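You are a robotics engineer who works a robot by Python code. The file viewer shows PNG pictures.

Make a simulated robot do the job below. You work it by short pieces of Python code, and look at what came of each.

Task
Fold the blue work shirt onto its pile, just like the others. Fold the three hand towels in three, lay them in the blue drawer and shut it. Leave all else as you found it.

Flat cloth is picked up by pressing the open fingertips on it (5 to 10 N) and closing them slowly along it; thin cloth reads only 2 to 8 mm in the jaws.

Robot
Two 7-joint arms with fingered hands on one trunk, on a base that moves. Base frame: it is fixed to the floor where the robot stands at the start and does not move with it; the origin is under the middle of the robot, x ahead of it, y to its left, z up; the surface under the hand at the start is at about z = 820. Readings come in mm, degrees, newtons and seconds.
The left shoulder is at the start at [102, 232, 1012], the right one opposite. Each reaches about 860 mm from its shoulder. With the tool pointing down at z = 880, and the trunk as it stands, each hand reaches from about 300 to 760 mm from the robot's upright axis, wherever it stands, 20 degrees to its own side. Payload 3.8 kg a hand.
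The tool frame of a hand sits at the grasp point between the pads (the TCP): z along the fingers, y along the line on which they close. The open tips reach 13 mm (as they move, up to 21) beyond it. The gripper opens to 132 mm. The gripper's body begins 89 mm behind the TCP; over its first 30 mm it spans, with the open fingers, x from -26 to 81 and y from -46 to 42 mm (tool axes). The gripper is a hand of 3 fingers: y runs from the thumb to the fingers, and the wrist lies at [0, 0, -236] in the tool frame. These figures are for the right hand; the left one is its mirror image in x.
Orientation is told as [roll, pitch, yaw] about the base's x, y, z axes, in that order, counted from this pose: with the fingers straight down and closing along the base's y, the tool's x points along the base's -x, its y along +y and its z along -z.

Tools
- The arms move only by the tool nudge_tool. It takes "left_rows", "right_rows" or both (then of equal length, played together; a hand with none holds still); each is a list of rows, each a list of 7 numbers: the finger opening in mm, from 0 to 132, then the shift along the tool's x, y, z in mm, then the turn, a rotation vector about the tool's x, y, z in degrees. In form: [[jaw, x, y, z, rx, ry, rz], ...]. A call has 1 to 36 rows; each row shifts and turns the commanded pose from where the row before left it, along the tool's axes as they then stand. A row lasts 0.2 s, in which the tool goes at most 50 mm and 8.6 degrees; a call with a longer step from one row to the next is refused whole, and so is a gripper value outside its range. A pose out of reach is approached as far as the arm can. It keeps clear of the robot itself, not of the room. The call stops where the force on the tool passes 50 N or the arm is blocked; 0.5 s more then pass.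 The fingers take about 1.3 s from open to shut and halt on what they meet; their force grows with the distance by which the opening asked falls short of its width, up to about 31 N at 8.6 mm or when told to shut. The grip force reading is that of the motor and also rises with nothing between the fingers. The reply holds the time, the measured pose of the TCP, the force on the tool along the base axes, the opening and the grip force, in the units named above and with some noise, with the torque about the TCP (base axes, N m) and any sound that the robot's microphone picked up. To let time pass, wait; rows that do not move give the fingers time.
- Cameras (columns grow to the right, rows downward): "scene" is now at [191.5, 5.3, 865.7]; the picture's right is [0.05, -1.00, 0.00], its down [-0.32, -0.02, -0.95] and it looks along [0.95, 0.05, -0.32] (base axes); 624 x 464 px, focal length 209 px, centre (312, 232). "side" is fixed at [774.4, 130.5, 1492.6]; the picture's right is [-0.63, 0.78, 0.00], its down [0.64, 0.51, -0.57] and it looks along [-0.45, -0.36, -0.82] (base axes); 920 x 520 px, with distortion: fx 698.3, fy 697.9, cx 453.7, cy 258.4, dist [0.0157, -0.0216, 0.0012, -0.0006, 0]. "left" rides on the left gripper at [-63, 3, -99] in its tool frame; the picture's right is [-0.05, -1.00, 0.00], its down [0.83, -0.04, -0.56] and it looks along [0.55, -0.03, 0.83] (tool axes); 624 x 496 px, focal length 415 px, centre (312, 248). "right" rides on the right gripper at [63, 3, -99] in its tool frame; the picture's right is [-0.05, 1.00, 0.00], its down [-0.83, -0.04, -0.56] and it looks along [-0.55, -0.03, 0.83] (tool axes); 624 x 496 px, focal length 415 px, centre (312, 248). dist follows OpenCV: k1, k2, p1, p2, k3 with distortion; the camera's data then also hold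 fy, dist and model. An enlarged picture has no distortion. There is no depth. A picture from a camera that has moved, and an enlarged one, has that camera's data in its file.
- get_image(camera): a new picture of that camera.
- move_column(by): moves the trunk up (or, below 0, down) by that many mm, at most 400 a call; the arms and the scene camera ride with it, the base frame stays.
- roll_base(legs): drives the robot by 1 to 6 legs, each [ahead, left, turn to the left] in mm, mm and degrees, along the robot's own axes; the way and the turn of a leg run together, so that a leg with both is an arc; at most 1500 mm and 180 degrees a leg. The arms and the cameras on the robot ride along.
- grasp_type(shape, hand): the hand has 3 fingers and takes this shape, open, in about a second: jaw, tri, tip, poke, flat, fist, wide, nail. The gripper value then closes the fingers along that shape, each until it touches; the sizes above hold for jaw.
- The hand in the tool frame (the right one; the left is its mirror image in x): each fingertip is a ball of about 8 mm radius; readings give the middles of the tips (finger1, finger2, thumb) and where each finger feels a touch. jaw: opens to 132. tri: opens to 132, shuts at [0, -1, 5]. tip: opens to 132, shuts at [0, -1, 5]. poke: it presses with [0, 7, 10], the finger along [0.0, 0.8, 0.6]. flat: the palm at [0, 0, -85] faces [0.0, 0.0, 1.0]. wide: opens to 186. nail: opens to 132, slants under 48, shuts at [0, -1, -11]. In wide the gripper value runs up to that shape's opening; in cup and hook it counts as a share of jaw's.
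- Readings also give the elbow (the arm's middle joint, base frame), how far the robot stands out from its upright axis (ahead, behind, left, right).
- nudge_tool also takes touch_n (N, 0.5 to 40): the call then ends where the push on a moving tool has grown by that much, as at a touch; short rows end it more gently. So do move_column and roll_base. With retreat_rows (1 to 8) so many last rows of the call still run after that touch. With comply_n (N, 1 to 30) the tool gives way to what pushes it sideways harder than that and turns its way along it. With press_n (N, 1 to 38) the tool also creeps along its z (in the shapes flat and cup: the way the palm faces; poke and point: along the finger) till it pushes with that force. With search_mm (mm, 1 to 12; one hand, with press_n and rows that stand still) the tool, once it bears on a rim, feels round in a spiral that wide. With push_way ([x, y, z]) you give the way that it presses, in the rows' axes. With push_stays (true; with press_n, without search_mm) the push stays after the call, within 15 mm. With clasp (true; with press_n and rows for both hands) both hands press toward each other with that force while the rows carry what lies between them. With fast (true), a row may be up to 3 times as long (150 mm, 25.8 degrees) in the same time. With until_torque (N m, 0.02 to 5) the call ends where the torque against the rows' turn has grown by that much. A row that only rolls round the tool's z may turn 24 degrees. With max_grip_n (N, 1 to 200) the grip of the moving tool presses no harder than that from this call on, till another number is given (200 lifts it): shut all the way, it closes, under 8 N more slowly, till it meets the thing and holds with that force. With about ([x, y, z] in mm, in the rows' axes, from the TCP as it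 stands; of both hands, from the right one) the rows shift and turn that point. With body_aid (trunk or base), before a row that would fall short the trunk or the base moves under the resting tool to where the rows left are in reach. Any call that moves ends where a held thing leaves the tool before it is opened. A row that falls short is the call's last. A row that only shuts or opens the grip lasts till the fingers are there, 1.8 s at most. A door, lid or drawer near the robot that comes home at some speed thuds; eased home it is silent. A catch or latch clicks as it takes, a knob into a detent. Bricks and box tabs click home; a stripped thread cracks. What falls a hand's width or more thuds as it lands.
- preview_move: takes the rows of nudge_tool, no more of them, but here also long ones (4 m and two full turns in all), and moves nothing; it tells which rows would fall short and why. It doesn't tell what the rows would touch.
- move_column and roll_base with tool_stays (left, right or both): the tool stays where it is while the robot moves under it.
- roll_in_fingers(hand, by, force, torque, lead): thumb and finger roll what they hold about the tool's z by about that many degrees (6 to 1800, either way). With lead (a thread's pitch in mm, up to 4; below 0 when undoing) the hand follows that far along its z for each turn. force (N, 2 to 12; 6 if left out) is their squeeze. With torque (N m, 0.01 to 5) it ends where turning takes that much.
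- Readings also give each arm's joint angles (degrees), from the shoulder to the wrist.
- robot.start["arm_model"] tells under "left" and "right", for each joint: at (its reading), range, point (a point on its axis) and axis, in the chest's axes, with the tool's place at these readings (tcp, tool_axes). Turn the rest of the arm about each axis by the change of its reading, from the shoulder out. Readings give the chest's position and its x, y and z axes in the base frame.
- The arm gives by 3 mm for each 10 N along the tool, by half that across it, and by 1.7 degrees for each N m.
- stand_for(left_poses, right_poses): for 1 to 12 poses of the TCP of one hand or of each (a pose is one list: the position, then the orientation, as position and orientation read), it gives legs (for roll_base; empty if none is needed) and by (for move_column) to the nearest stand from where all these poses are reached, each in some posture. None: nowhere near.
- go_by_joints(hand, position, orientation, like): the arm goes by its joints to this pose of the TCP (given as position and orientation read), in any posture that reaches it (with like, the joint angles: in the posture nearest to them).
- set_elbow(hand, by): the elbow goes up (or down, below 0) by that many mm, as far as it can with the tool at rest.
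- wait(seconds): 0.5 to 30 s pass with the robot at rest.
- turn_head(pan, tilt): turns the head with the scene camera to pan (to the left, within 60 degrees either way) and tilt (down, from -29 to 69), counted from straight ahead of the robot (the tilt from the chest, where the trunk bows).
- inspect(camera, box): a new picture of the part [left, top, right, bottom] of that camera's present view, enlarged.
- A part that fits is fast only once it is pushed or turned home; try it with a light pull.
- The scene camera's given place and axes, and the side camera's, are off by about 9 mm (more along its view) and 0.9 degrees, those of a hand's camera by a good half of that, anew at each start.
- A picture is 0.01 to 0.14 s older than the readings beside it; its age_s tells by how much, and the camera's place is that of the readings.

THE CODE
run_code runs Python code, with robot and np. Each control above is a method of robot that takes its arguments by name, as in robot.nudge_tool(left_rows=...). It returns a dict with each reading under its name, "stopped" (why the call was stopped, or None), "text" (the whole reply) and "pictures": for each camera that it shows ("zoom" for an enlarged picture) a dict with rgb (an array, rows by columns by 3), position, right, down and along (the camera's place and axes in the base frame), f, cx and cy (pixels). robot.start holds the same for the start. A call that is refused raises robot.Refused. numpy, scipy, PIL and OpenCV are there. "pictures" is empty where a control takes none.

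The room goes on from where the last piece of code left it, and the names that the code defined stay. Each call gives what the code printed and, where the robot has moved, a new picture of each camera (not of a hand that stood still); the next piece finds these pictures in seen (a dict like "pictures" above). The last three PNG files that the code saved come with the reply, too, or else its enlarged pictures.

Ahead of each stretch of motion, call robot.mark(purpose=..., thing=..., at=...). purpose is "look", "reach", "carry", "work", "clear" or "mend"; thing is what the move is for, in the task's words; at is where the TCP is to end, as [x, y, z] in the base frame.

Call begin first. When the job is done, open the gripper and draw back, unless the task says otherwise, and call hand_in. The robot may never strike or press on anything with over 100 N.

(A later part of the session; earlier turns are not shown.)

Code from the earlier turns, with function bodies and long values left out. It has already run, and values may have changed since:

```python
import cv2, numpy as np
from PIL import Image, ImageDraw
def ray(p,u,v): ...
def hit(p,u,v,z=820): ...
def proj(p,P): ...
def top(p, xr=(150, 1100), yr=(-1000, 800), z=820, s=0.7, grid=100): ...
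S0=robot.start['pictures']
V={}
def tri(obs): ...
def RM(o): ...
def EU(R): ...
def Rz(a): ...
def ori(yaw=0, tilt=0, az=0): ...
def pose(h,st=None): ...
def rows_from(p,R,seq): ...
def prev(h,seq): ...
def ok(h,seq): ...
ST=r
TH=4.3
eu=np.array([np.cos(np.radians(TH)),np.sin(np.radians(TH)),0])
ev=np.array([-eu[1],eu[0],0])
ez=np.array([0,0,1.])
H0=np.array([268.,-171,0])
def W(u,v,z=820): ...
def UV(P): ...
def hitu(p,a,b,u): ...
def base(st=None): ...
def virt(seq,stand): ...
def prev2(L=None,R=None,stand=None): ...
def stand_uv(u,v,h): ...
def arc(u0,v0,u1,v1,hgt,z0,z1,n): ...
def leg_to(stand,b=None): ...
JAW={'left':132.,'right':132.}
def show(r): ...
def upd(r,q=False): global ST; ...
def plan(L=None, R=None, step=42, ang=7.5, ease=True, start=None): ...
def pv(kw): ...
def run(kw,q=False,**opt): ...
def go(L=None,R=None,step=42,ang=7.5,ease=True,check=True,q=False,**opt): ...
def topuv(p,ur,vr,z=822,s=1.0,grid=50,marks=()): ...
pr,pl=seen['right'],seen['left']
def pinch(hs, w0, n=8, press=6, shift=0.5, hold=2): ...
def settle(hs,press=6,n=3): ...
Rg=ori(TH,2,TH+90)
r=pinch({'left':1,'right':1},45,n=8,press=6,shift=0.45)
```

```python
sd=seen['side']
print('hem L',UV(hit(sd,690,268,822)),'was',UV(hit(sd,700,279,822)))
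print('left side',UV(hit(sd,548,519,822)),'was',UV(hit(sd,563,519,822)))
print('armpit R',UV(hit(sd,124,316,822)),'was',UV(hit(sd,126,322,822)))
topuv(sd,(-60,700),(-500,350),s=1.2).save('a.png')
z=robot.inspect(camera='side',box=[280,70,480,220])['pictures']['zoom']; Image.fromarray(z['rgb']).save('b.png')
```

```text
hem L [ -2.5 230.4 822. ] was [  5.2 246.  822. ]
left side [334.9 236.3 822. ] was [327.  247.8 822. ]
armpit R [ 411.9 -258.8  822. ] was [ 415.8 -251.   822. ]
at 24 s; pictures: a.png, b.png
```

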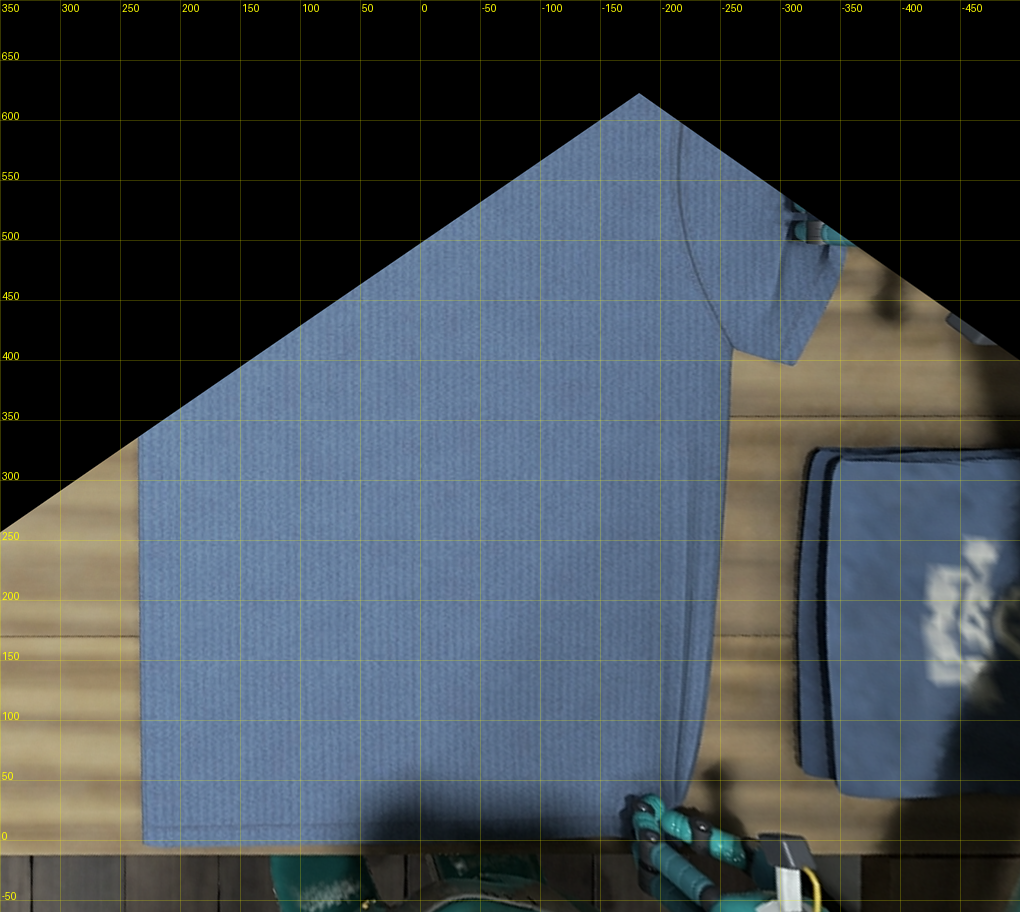

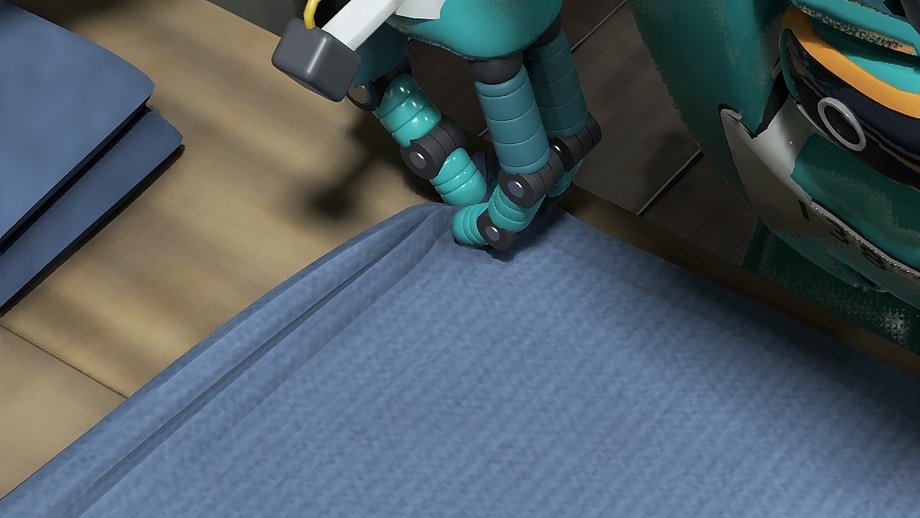

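```python
robot.mark(purpose="work",thing="blue work shirt",at=list(W(512,22,842)))
n=8
La=arc(20.6,-191,20,-118,42,833,842,n); Ra=arc(518,-324,512,22,135,834,843,n)
# lead the first part inward so that the flap stays slack
go(L=[(p,Rg,0) for p in La],R=[(p,ori(TH,2+16*((i+1)/n)**2,TH+25),0) for i,p in enumerate(Ra)],step=28)
```

```text
left uv [  21.2 -118.2  841.5] xyz [298.0, -287.3, 841.5] o [1.9, 0.1, 4.0] F [-0.6, -1.2, 4.0] open 6.3 g 30.8
right uv [511.4  23.3 838.3] xyz [776.2, -109.4, 838.3] o [7.8, -15.8, 3.1] F [-1.1, -0.5, 0.3] open 7.8 g 30.6
t 28.2 base [53.6, -253.1, 17.1] stopped None ["left joints allow a turn about the tool's z of: [170.0, -150.0]", "right joints allow a turn about the tool's z of: [230.0, -130.0]"]
at 28 s; pictures: scene, right, left, side
```

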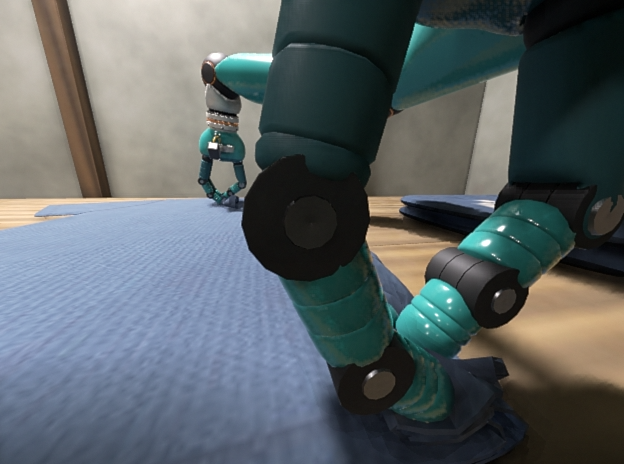

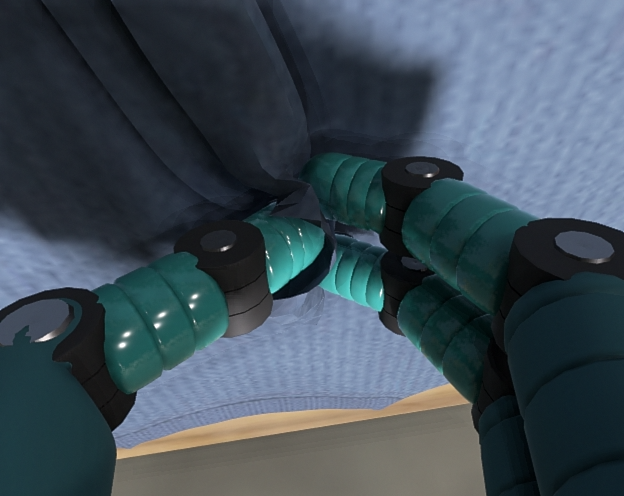

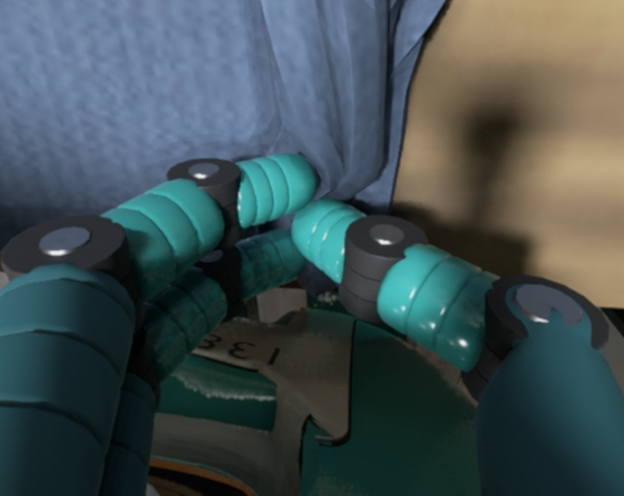

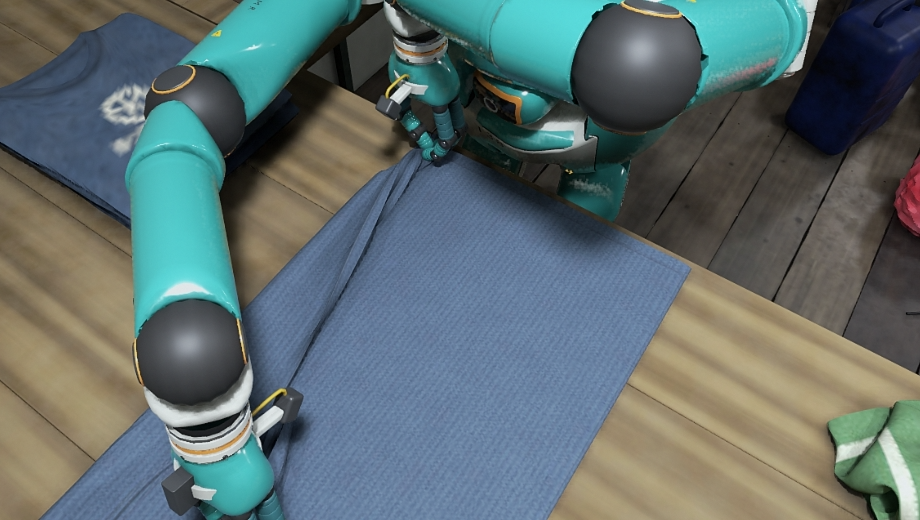

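```python
topuv(seen['side'],(-60,700),(-400,300),z=824,s=1.3).save('a.png')
z=robot.inspect(camera='side',box=[300,100,500,250])['pictures']['zoom']; Image.fromarray(z['rgb']).save('b.png')
print(ST['text'])
```

```text
t: 28.2
left_position: [298.0, -287.3, 841.5]
left_orientation: [1.9, 0.1, 4.0]
left_wrist_force: [-0.6, -1.2, 4.0]
left_ft_torque: [-0.03, 0.01, 0.0]
left_opening: 6.3
left_gripper_force: 30.8
left_shape: jaw
left_fingertips: [[-13.0, 6.5, 2.7], [11.8, 8.1, 4.5], [-0.9, -4.0, -0.2]]
left_joint angles: [147.8, 19.4, -81.6, 118.8, -70.1, 74.9, 24.6]
left_elbow: [376.2, -15.1, 1157.3]
right_position: [776.2, -109.4, 838.3]
right_orientation: [7.8, -15.8, 3.1]
right_wrist_force: [-1.1, -0.5, 0.3]
right_ft_torque: [-0.01, 0.0, -0.02]
right_opening: 7.8
right_gripper_force: 30.6
right_shape: jaw
right_fingertips: [[12.1, 5.5, 3.7], [-11.5, 7.0, 3.4], [-0.1, -5.1, -0.8]]
right_joint angles: [116.7, 35.2, -59.3, 52.0, 71.3, -85.2, -36.3]
right_elbow: [538.6, -380.1, 1015.3]
left joints allow a turn about the tool's z of: [170.0, -150.0]
right joints allow a turn about the tool's z of: [230.0, -130.0]
trunk travel left (down, up): [-307.0, 174.0]
robot x, y, heading: [53.6, -253.1, 17.1]
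stands out: [759.0, 287.0, 304.0, 337.0]
chest position: [103.9, -240.5, 1009.9]
chest axes: [[0.8106, 0.2519, -0.5287], [-0.2968, 0.9549, -0.0001], [0.5049, 0.157, 0.8488]]
head pan, tilt: [-25.0, 14.9]
at 29 s; pictures: a.png, b.png
```

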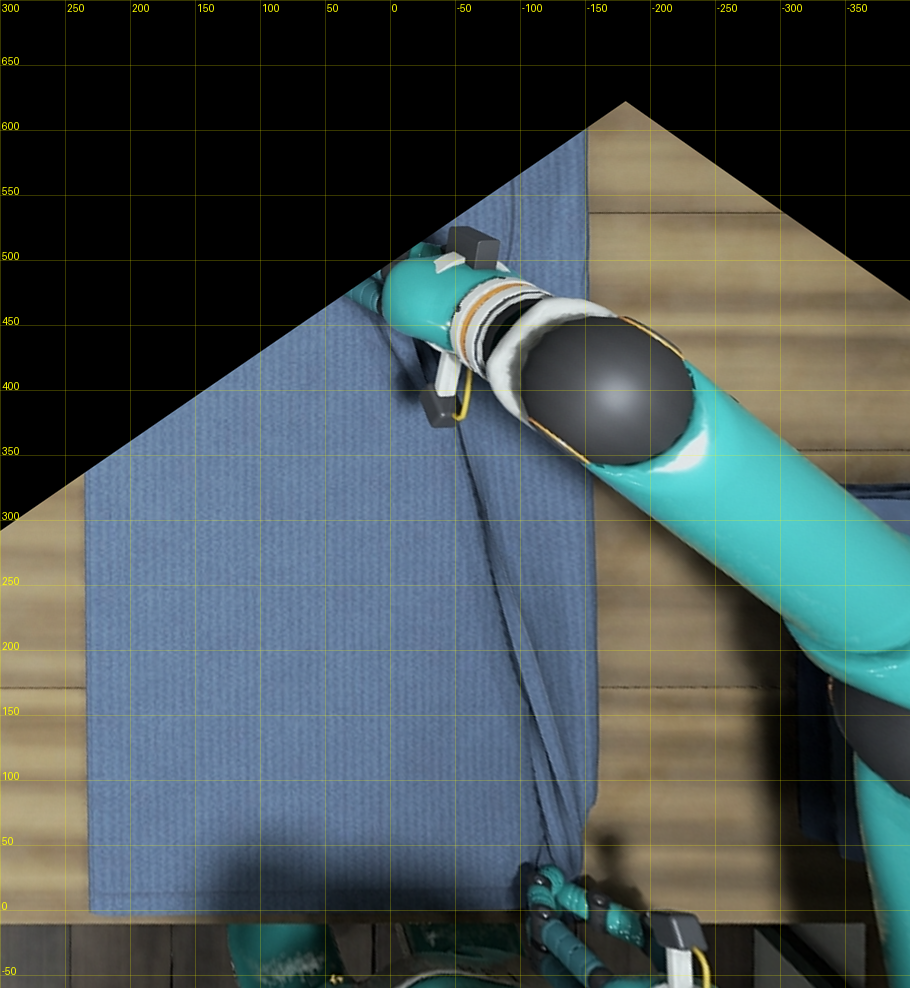

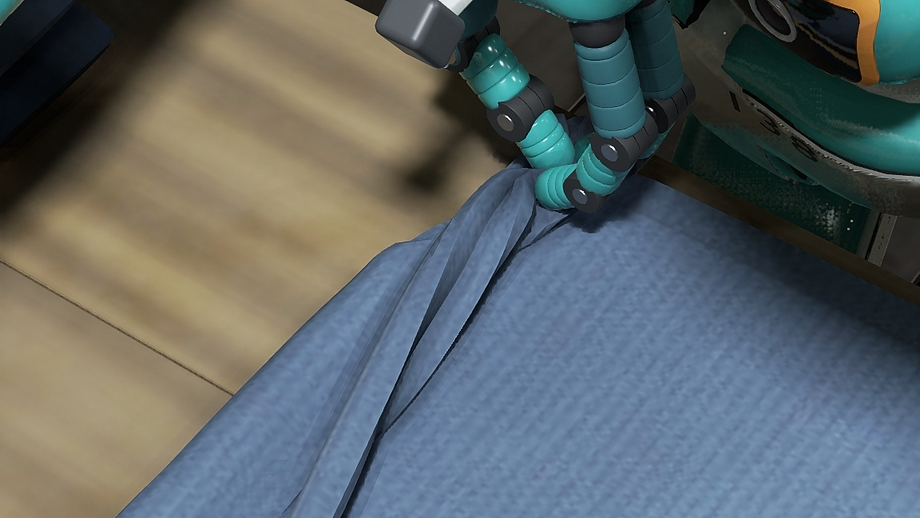

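```python
robot.mark(purpose="clear",thing="blue work shirt",at=list(W(40,-60,900)))
RL=pose('left')[1]; RR=pose('right')[1]
go(L=[(W(21,-108,844),RL,25),(W(21,-98,847),RL,45),(W(30,-75,900),RL,45)],R=[(W(511,33,843),RR,25),(W(511,43,848),RR,45),(W(480,40,920),RR,45)],step=18)
topuv(seen['side'],(-60,700),(-400,300),z=824,s=1.3).save('a.png')
```

```text
left uv [ 29.  -75.7 899.6] xyz [302.6, -244.3, 899.6] o [2.0, 0.0, 4.1] F [0.0, 0.0, 0.2] open 45.4 g 0.1
right uv [479.6  37.9 920. ] xyz [743.4, -97.2, 920.0] o [7.9, -15.8, 3.1] F [0.4, -1.1, -0.1] open 45.2 g 0.0
t 31.2 base [53.6, -253.1, 17.1] stopped None ["left joints allow a turn about the tool's z of: [200.0, -160.0]", "right joints allow a turn about the tool's z of: [210.0, -140.0]"]
at 31 s; pictures: scene, right, left, side, a.png
```

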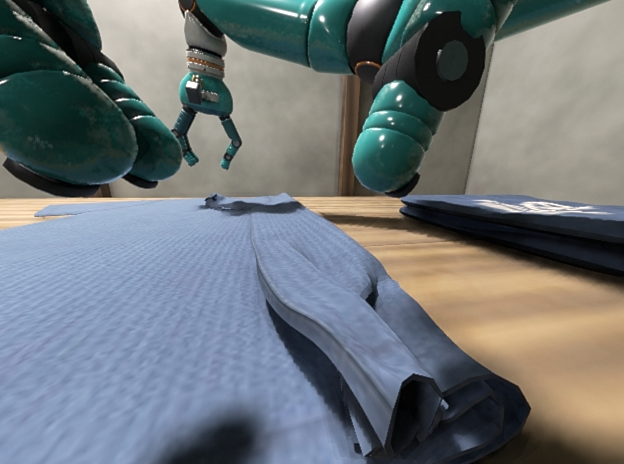

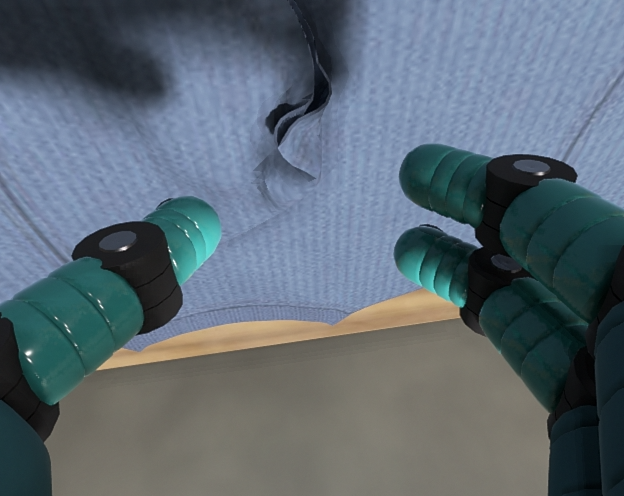

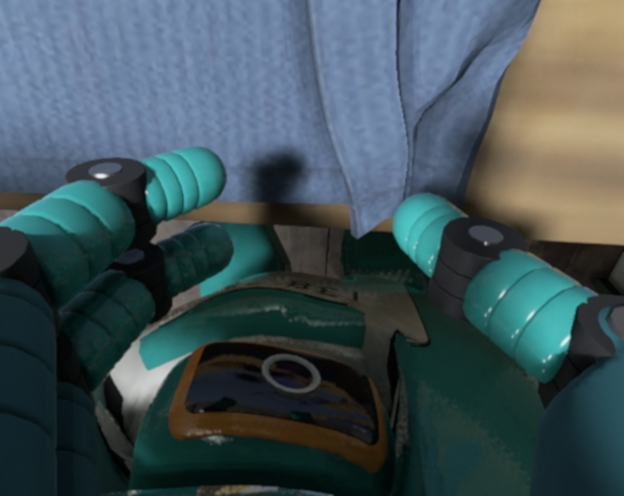

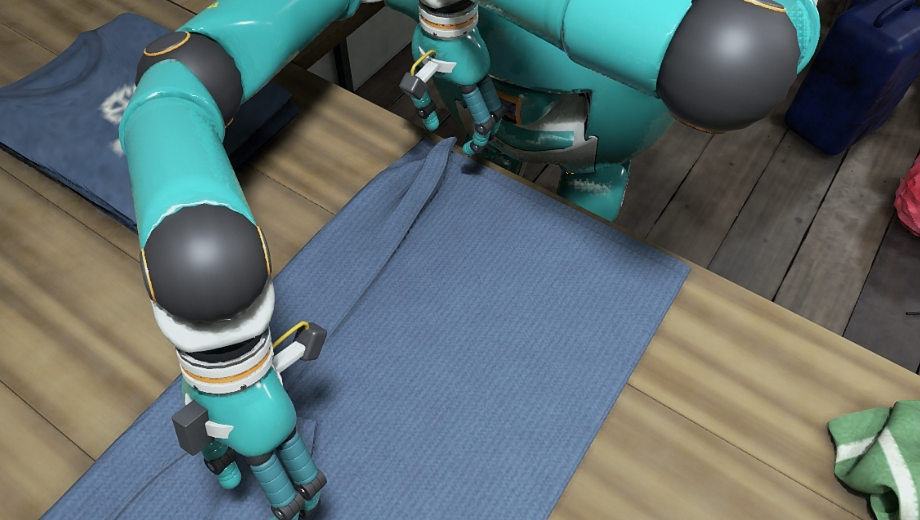

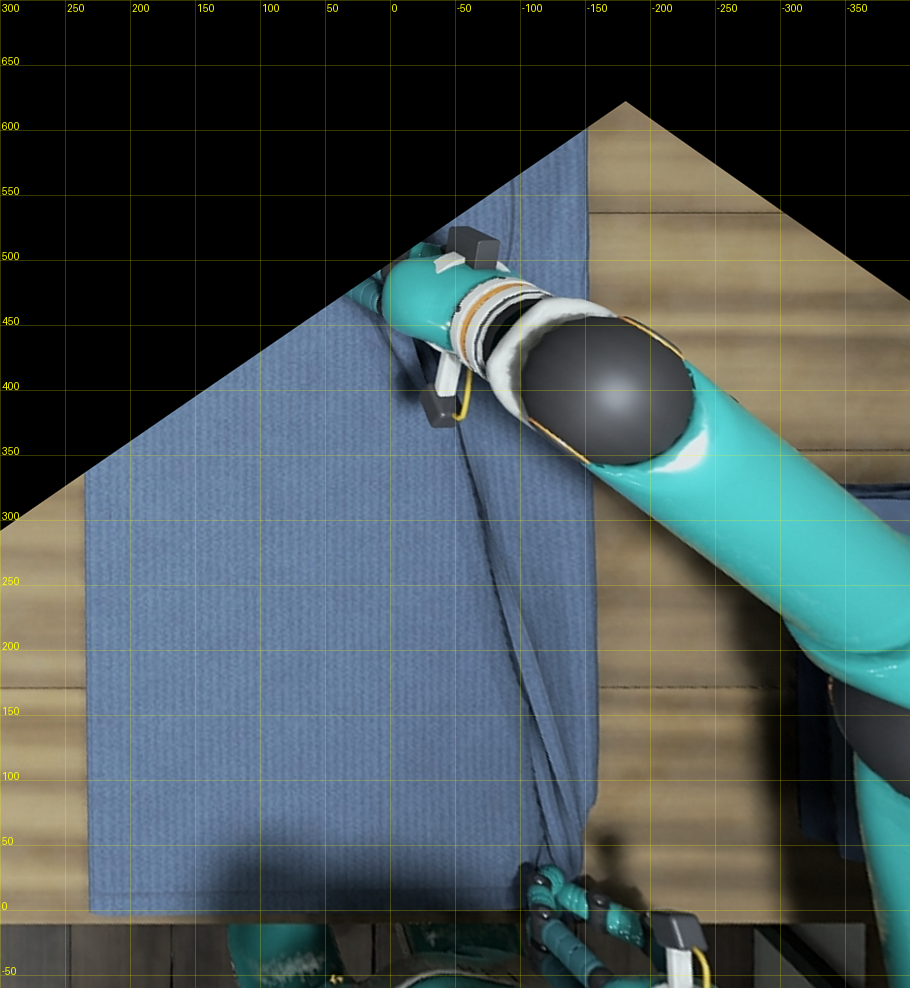

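```python
def snap(c): return robot.get_image(camera=c)['pictures'][c]
def zoom(c,box,name=None,gamma=1):
    z=robot.inspect(camera=c,box=[int(b) for b in box])['pictures']['zoom']
    if name: Image.fromarray((255*(z['rgb']/255.)**gamma).astype(np.uint8)).save(name)
    return z
z1=zoom('scene',[230,230,560,464],'a.png',0.6)
z2=zoom('side',[340,110,520,230],'b.png',0.8)
topuv(seen['side'],(-60,700),(-400,300),z=824,s=1.3).save('c.png')
print(tri([(seen['left'],358,238),(seen['side'],455,138)]),UV(tri([(seen['left'],358,238),(seen['side'],455,138)])[0]))
```

```text
(array([ 279. , -263.9,  855.5]), array([2.4, 2.4])) [  4.  -93.5 855.5]
at 31 s; pictures: a.png, b.png, c.png
```

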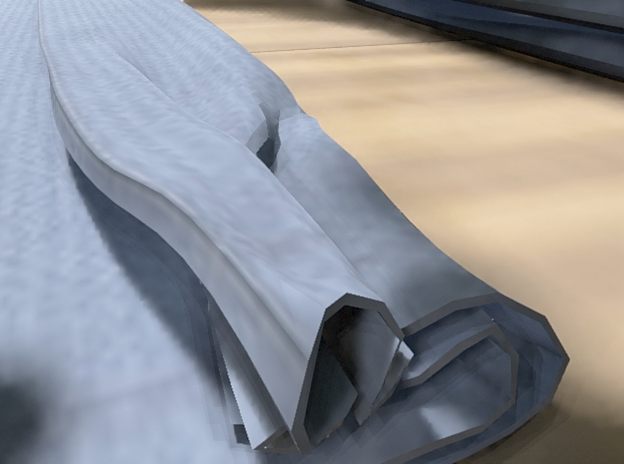

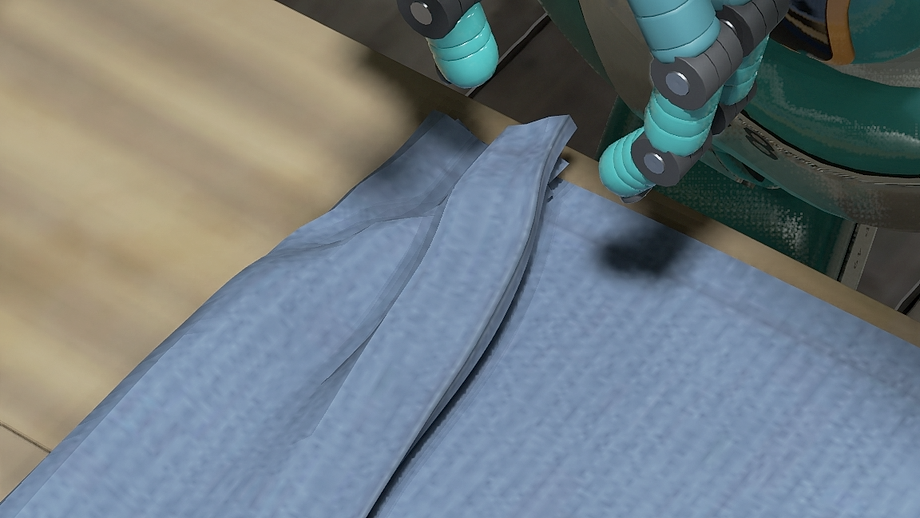

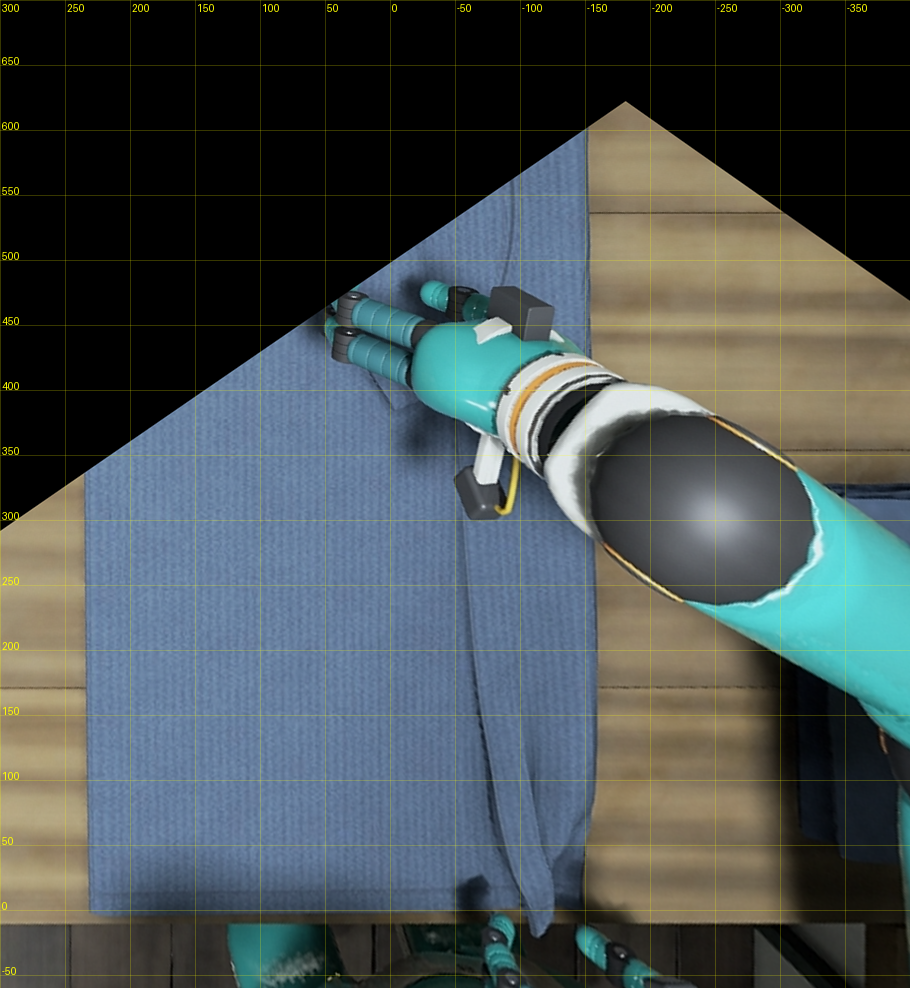

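```python
robot.mark(purpose="mend",thing="blue work shirt",at=list(W(20,-25,839)))
Rg=ori(TH,4,TH+90)
RR=pose('right')[1]
go(L=[(W(20,-100,862),Rg,45),(W(20,-92,842),Rg,45),(W(20,-65,839),Rg,45),(W(20,-28,838),Rg,45),(W(25,-10,885),Rg,45)],
   R=[(W(450,10,950),ori(TH,14,TH),45),(W(435,0,965),ori(TH,12,TH),45),(W(415,-15,985),ori(TH,10,TH),45),(W(395,-30,1000),ori(TH,8,TH),45),(W(360,-50,1020),ori(TH,5,TH),45)],step=22)
z1=zoom('scene',[230,230,560,464],'a.png',0.6)
topuv(snap('side'),(-60,700),(-400,300),z=824,s=1.3).save('b.png')
topuv(snap('right'),(300,800),(-300,400),z=824,s=1.3).save('c.png')
```

```text
left uv [ 25.5  -9.1 884.2] xyz [294.1, -178.2, 884.2] o [4.0, -0.1, 4.3] F [0.6, -0.1, -0.6] open 45.0 g 0.1
right uv [ 361.3  -47.9 1020.8] xyz [631.9, -191.7, 1020.8] o [0.1, -5.3, 4.5] F [-0.1, -0.2, -0.5] open 45.2 g 0.1
t 33.7 base [53.6, -253.1, 17.1] stopped None ["left joints allow a turn about the tool's z of: [200.0, -160.0]", "right joints allow a turn about the tool's z of: [200.0, -150.0]"]
at 34 s; pictures: scene, right, left, side, a.png, b.png, c.png
```

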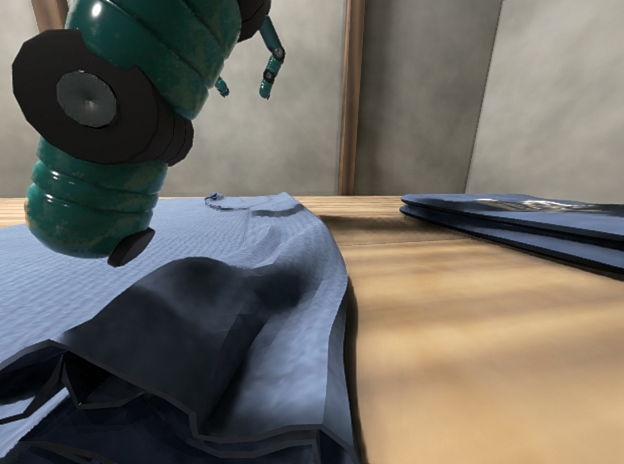

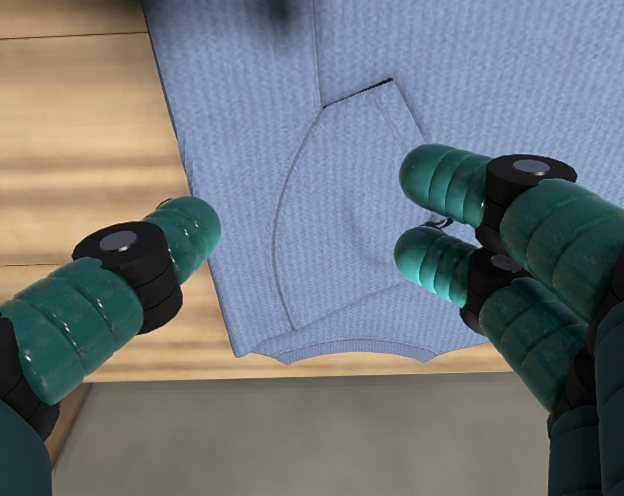

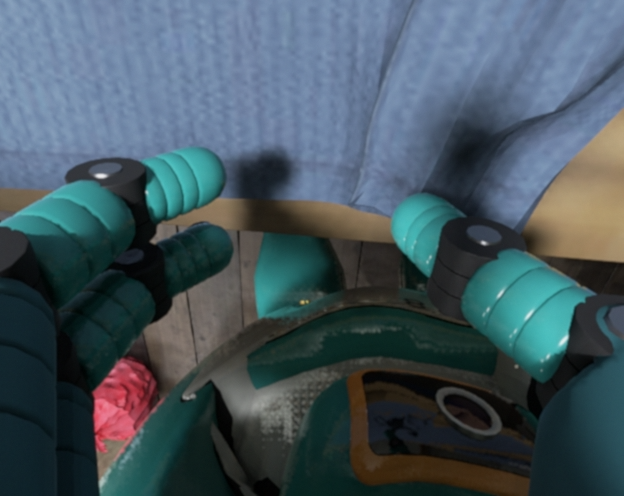

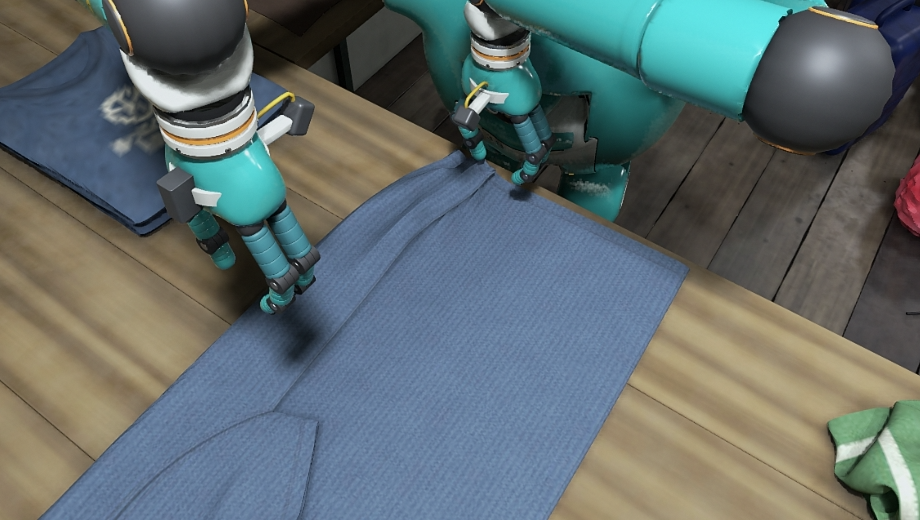

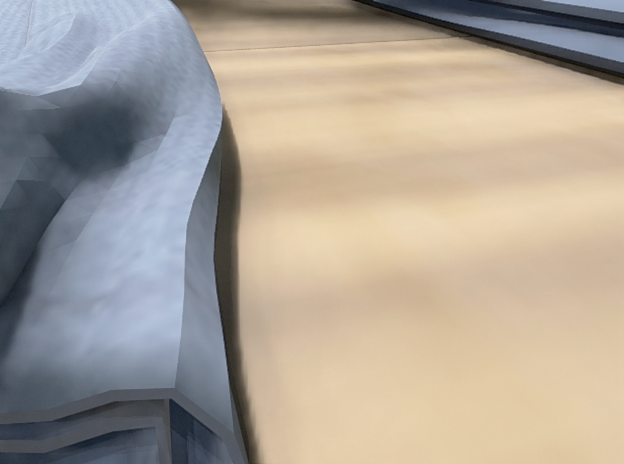

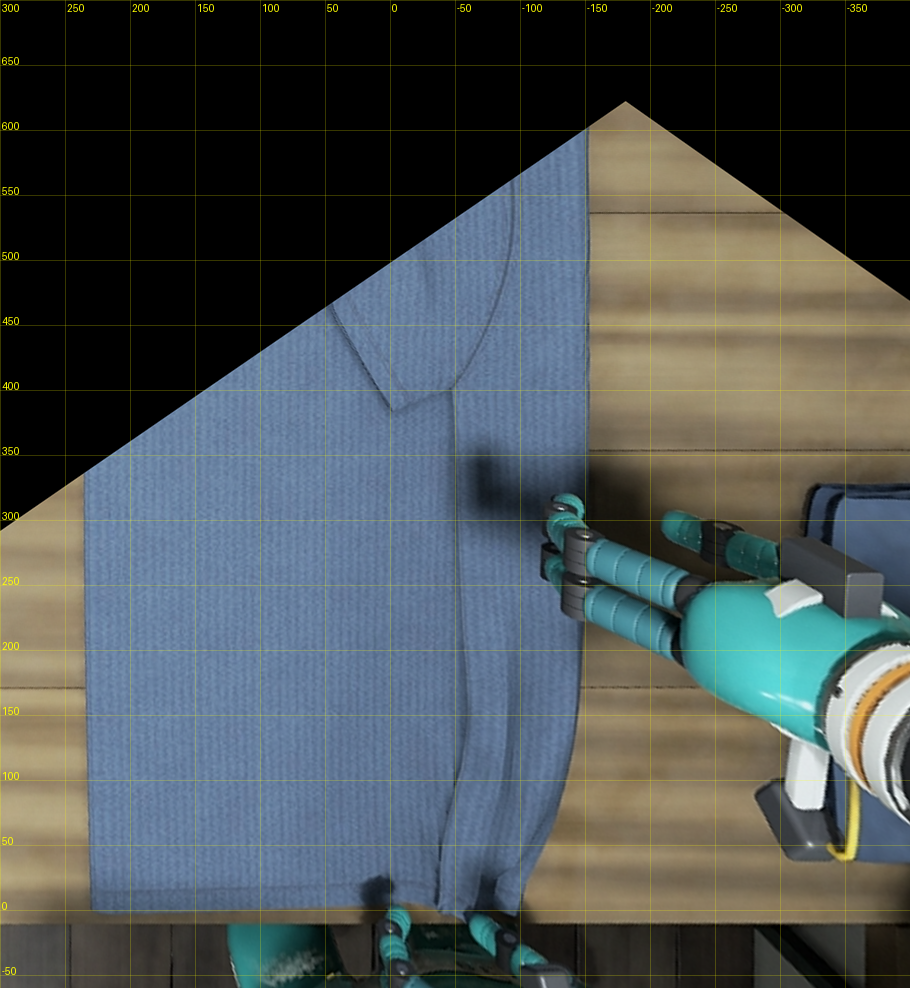

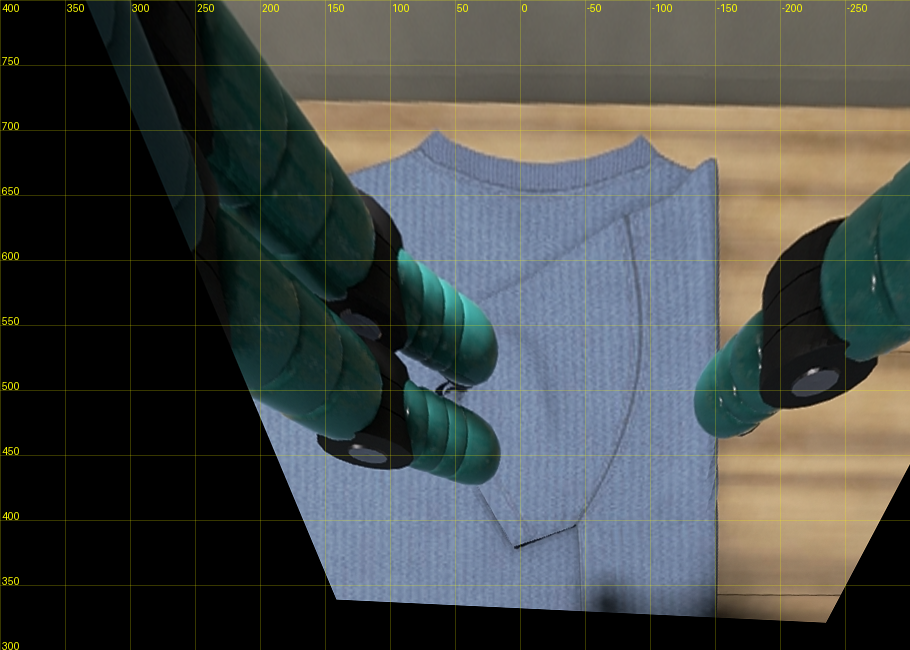

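```python
robot.mark(purpose="look",thing="blue work shirt",at=list(ST['left_position']))
upd(robot.turn_head(pan=-8,tilt=30),q=True)
p=snap('scene'); print({a:b for a,b in p.items() if a!='rgb'})
z1=zoom('scene',[100,180,520,464],'a.png',0.5)
z2=zoom('side',[380,120,560,240],'b.png',0.8)
z3=zoom('left',[300,40,624,290],'c.png',0.7)
```

```text
{'position': array([ 236.3, -214.5,  851.5]), 'right': array([ 0.1614, -0.9869,  0.    ]), 'down': array([-0.4941, -0.0808, -0.8656]), 'along': array([ 0.8543,  0.1397, -0.5007]), 'f': 209.1, 'cx': 312.0, 'cy': 232.0, 'age_s': 0.038}
at 35 s; pictures: scene, side, a.png, b.png, c.png
```

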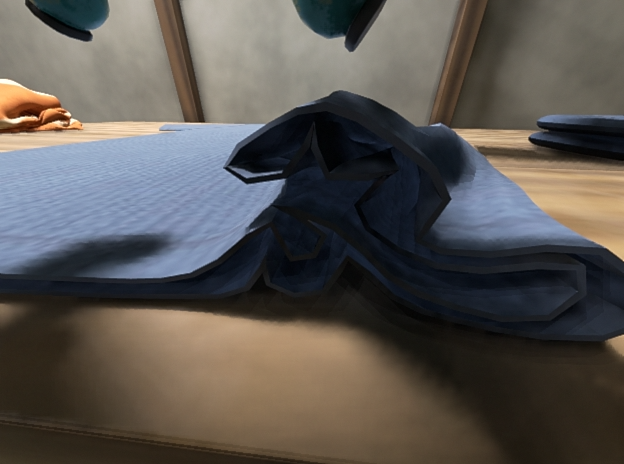

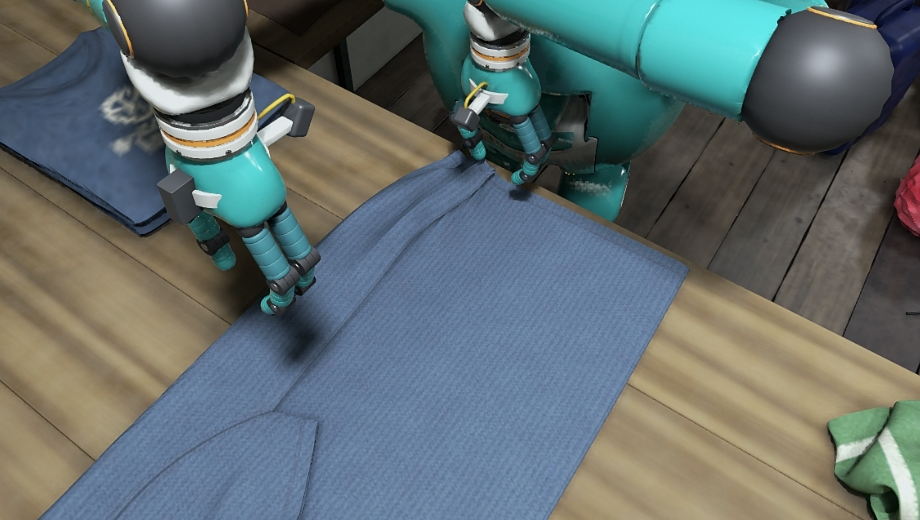

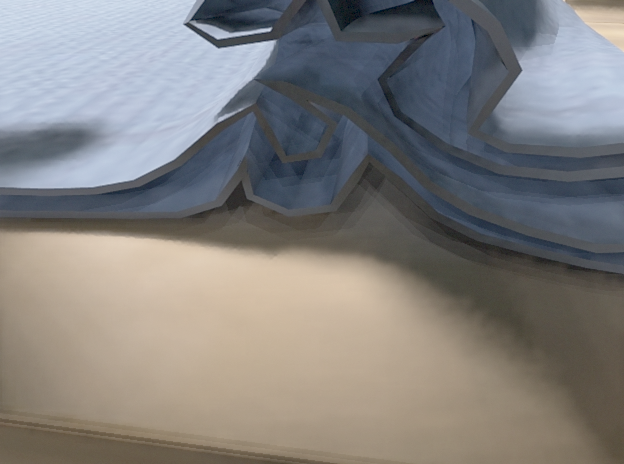

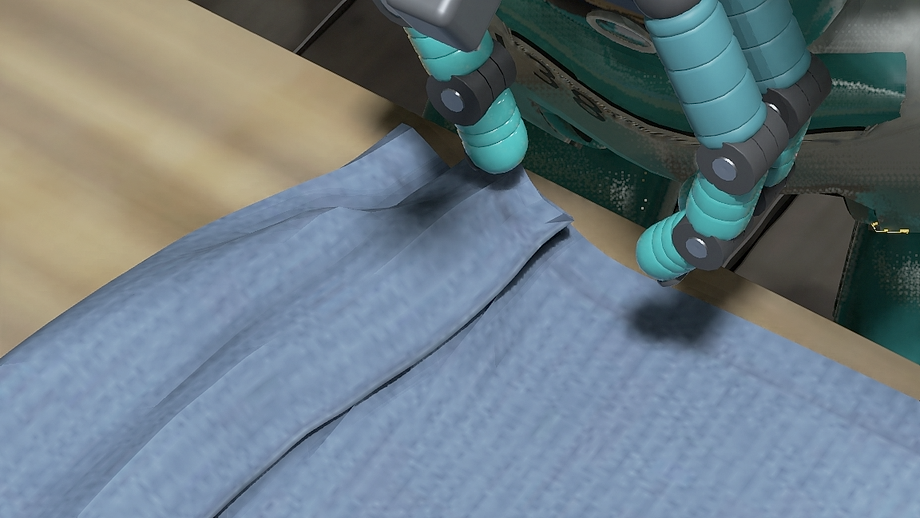

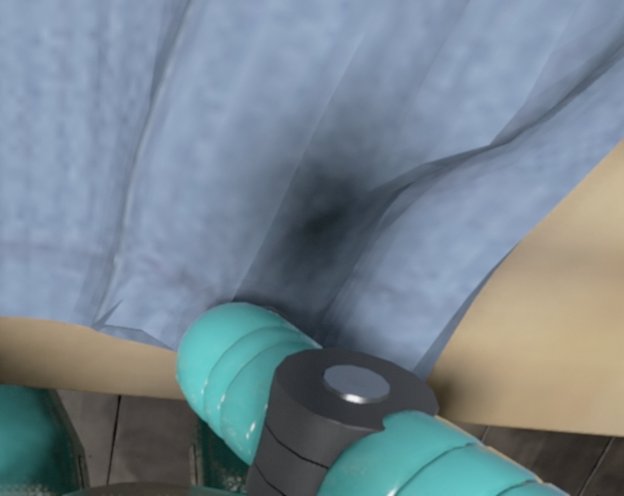

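```python
robot.mark(purpose="mend",thing="blue work shirt",at=list(W(20,-78,838)))
Rg=ori(TH,0,TH+90)
go(L=[(W(20,-48,872),Rg,70),(W(20,-50,845),Rg,70)],step=25,q=True)
settle(['left'],5,4)
n=9
js=np.linspace(70,126,n+1)[1:]
r=upd(robot.nudge_tool(left_rows=[[float(j),0,-28/n,0,0,0,0] for j in js]+[[126,0,0,0,0,0,0]],press_n=5)); JAW['left']=126.
upd(robot.turn_head(pan=-22,tilt=27),q=True)
topuv(snap('side'),(-60,400),(-300,300),z=824,s=1.5).save('b.png')
```

```text
left uv [ 20.7 -49.2 839.9] xyz [292.3, -218.5, 839.9] o [0.0, 0.0, 4.5] F [-0.3, 0.3, 0.3] open 68.7 g 0.1
right uv [ 361.7  -48.  1020.3] xyz [632.3, -191.7, 1020.3] o [-0.1, -5.2, 4.5] F [-0.1, 0.1, -1.1] open 45.2 g 0.2
t 37.1 base [53.6, -253.1, 17.1] stopped None ["left joints allow a turn about the tool's z of: [60.0, -50.0]"]
left uv [ 21.1 -76.4 832.6] xyz [294.8, -245.6, 832.6] o [0.6, 0.0, 4.5] F [-0.6, 1.5, 4.4] open 128.5 g 0.1
right uv [ 361.5  -47.7 1020.3] xyz [632.1, -191.5, 1020.3] o [-0.1, -5.2, 4.5] F [-0.2, 0.0, -0.3] open 45.2 g 0.0
t 39.6 base [53.6, -253.1, 17.1] stopped None ["left joints allow a turn about the tool's z of: [70.0, -40.0]"]
at 41 s; pictures: scene, left, side, b.png
```

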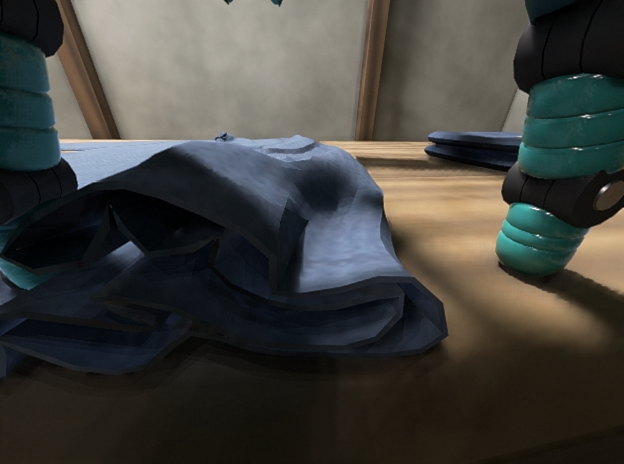

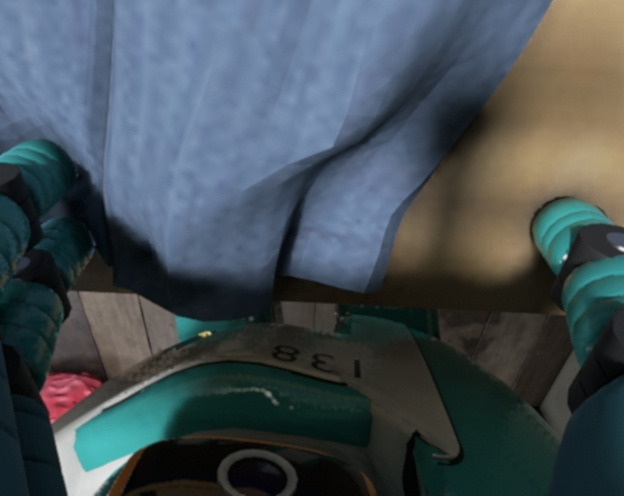

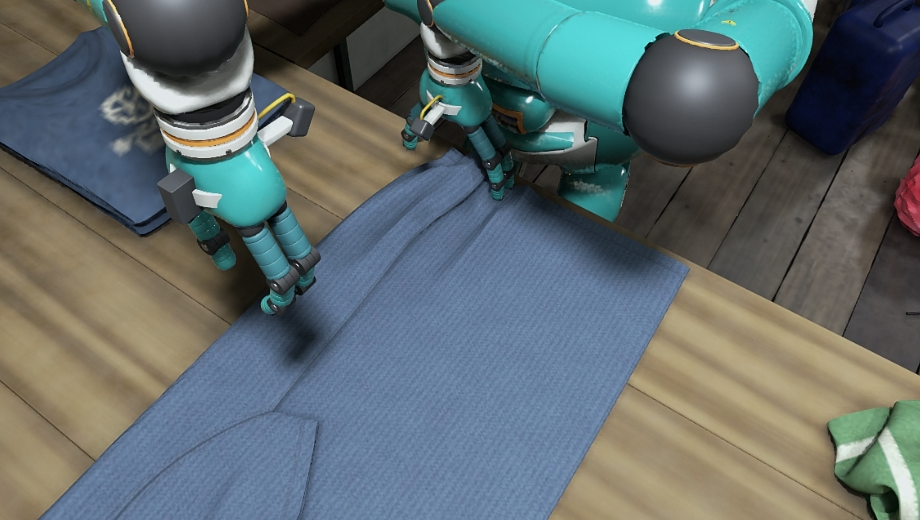

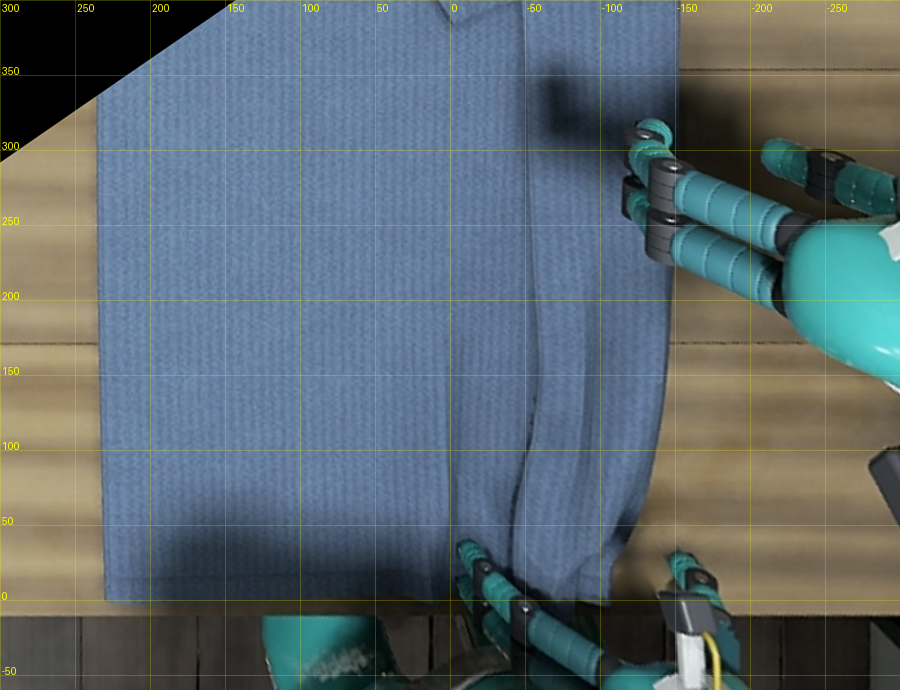

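```python
robot.mark(purpose="mend",thing="blue work shirt",at=list(W(22,-48,836)))
Rg=ori(TH,3,TH+90)
go(L=[(W(22,-72,856),Rg,120),(W(22,-48,858),Rg,76),(W(22,-48,840),Rg,76)],step=18,q=True)
r=settle(['left'],6,6)
print(r['left_fingertips'],r['left_ft_torque'],[ (k,v) for k,v in r.items() if 'touch' in k or 'feel' in k])
```

```text
left uv [ 22.1 -49.3 836.5] xyz [293.7, -218.5, 836.5] o [2.4, -0.1, 4.4] F [-0.1, 1.1, 8.9] open 33.9 g 1.3
right uv [ 361.4  -47.8 1020.3] xyz [632.0, -191.6, 1020.3] o [-0.1, -5.2, 4.5] F [-0.1, -0.2, -0.3] open 45.2 g 0.0
t 43.9 base [53.6, -253.1, 17.1] stopped None ["left joints allow a turn about the tool's z of: [70.0, -60.0]"]
[[-11.9, 21.5, 4.9], [11.6, 22.7, 5.1], [0.3, -24.3, 2.9]] [-0.18, 0.03, -0.04] []
at 44 s; pictures: scene, left, side
```

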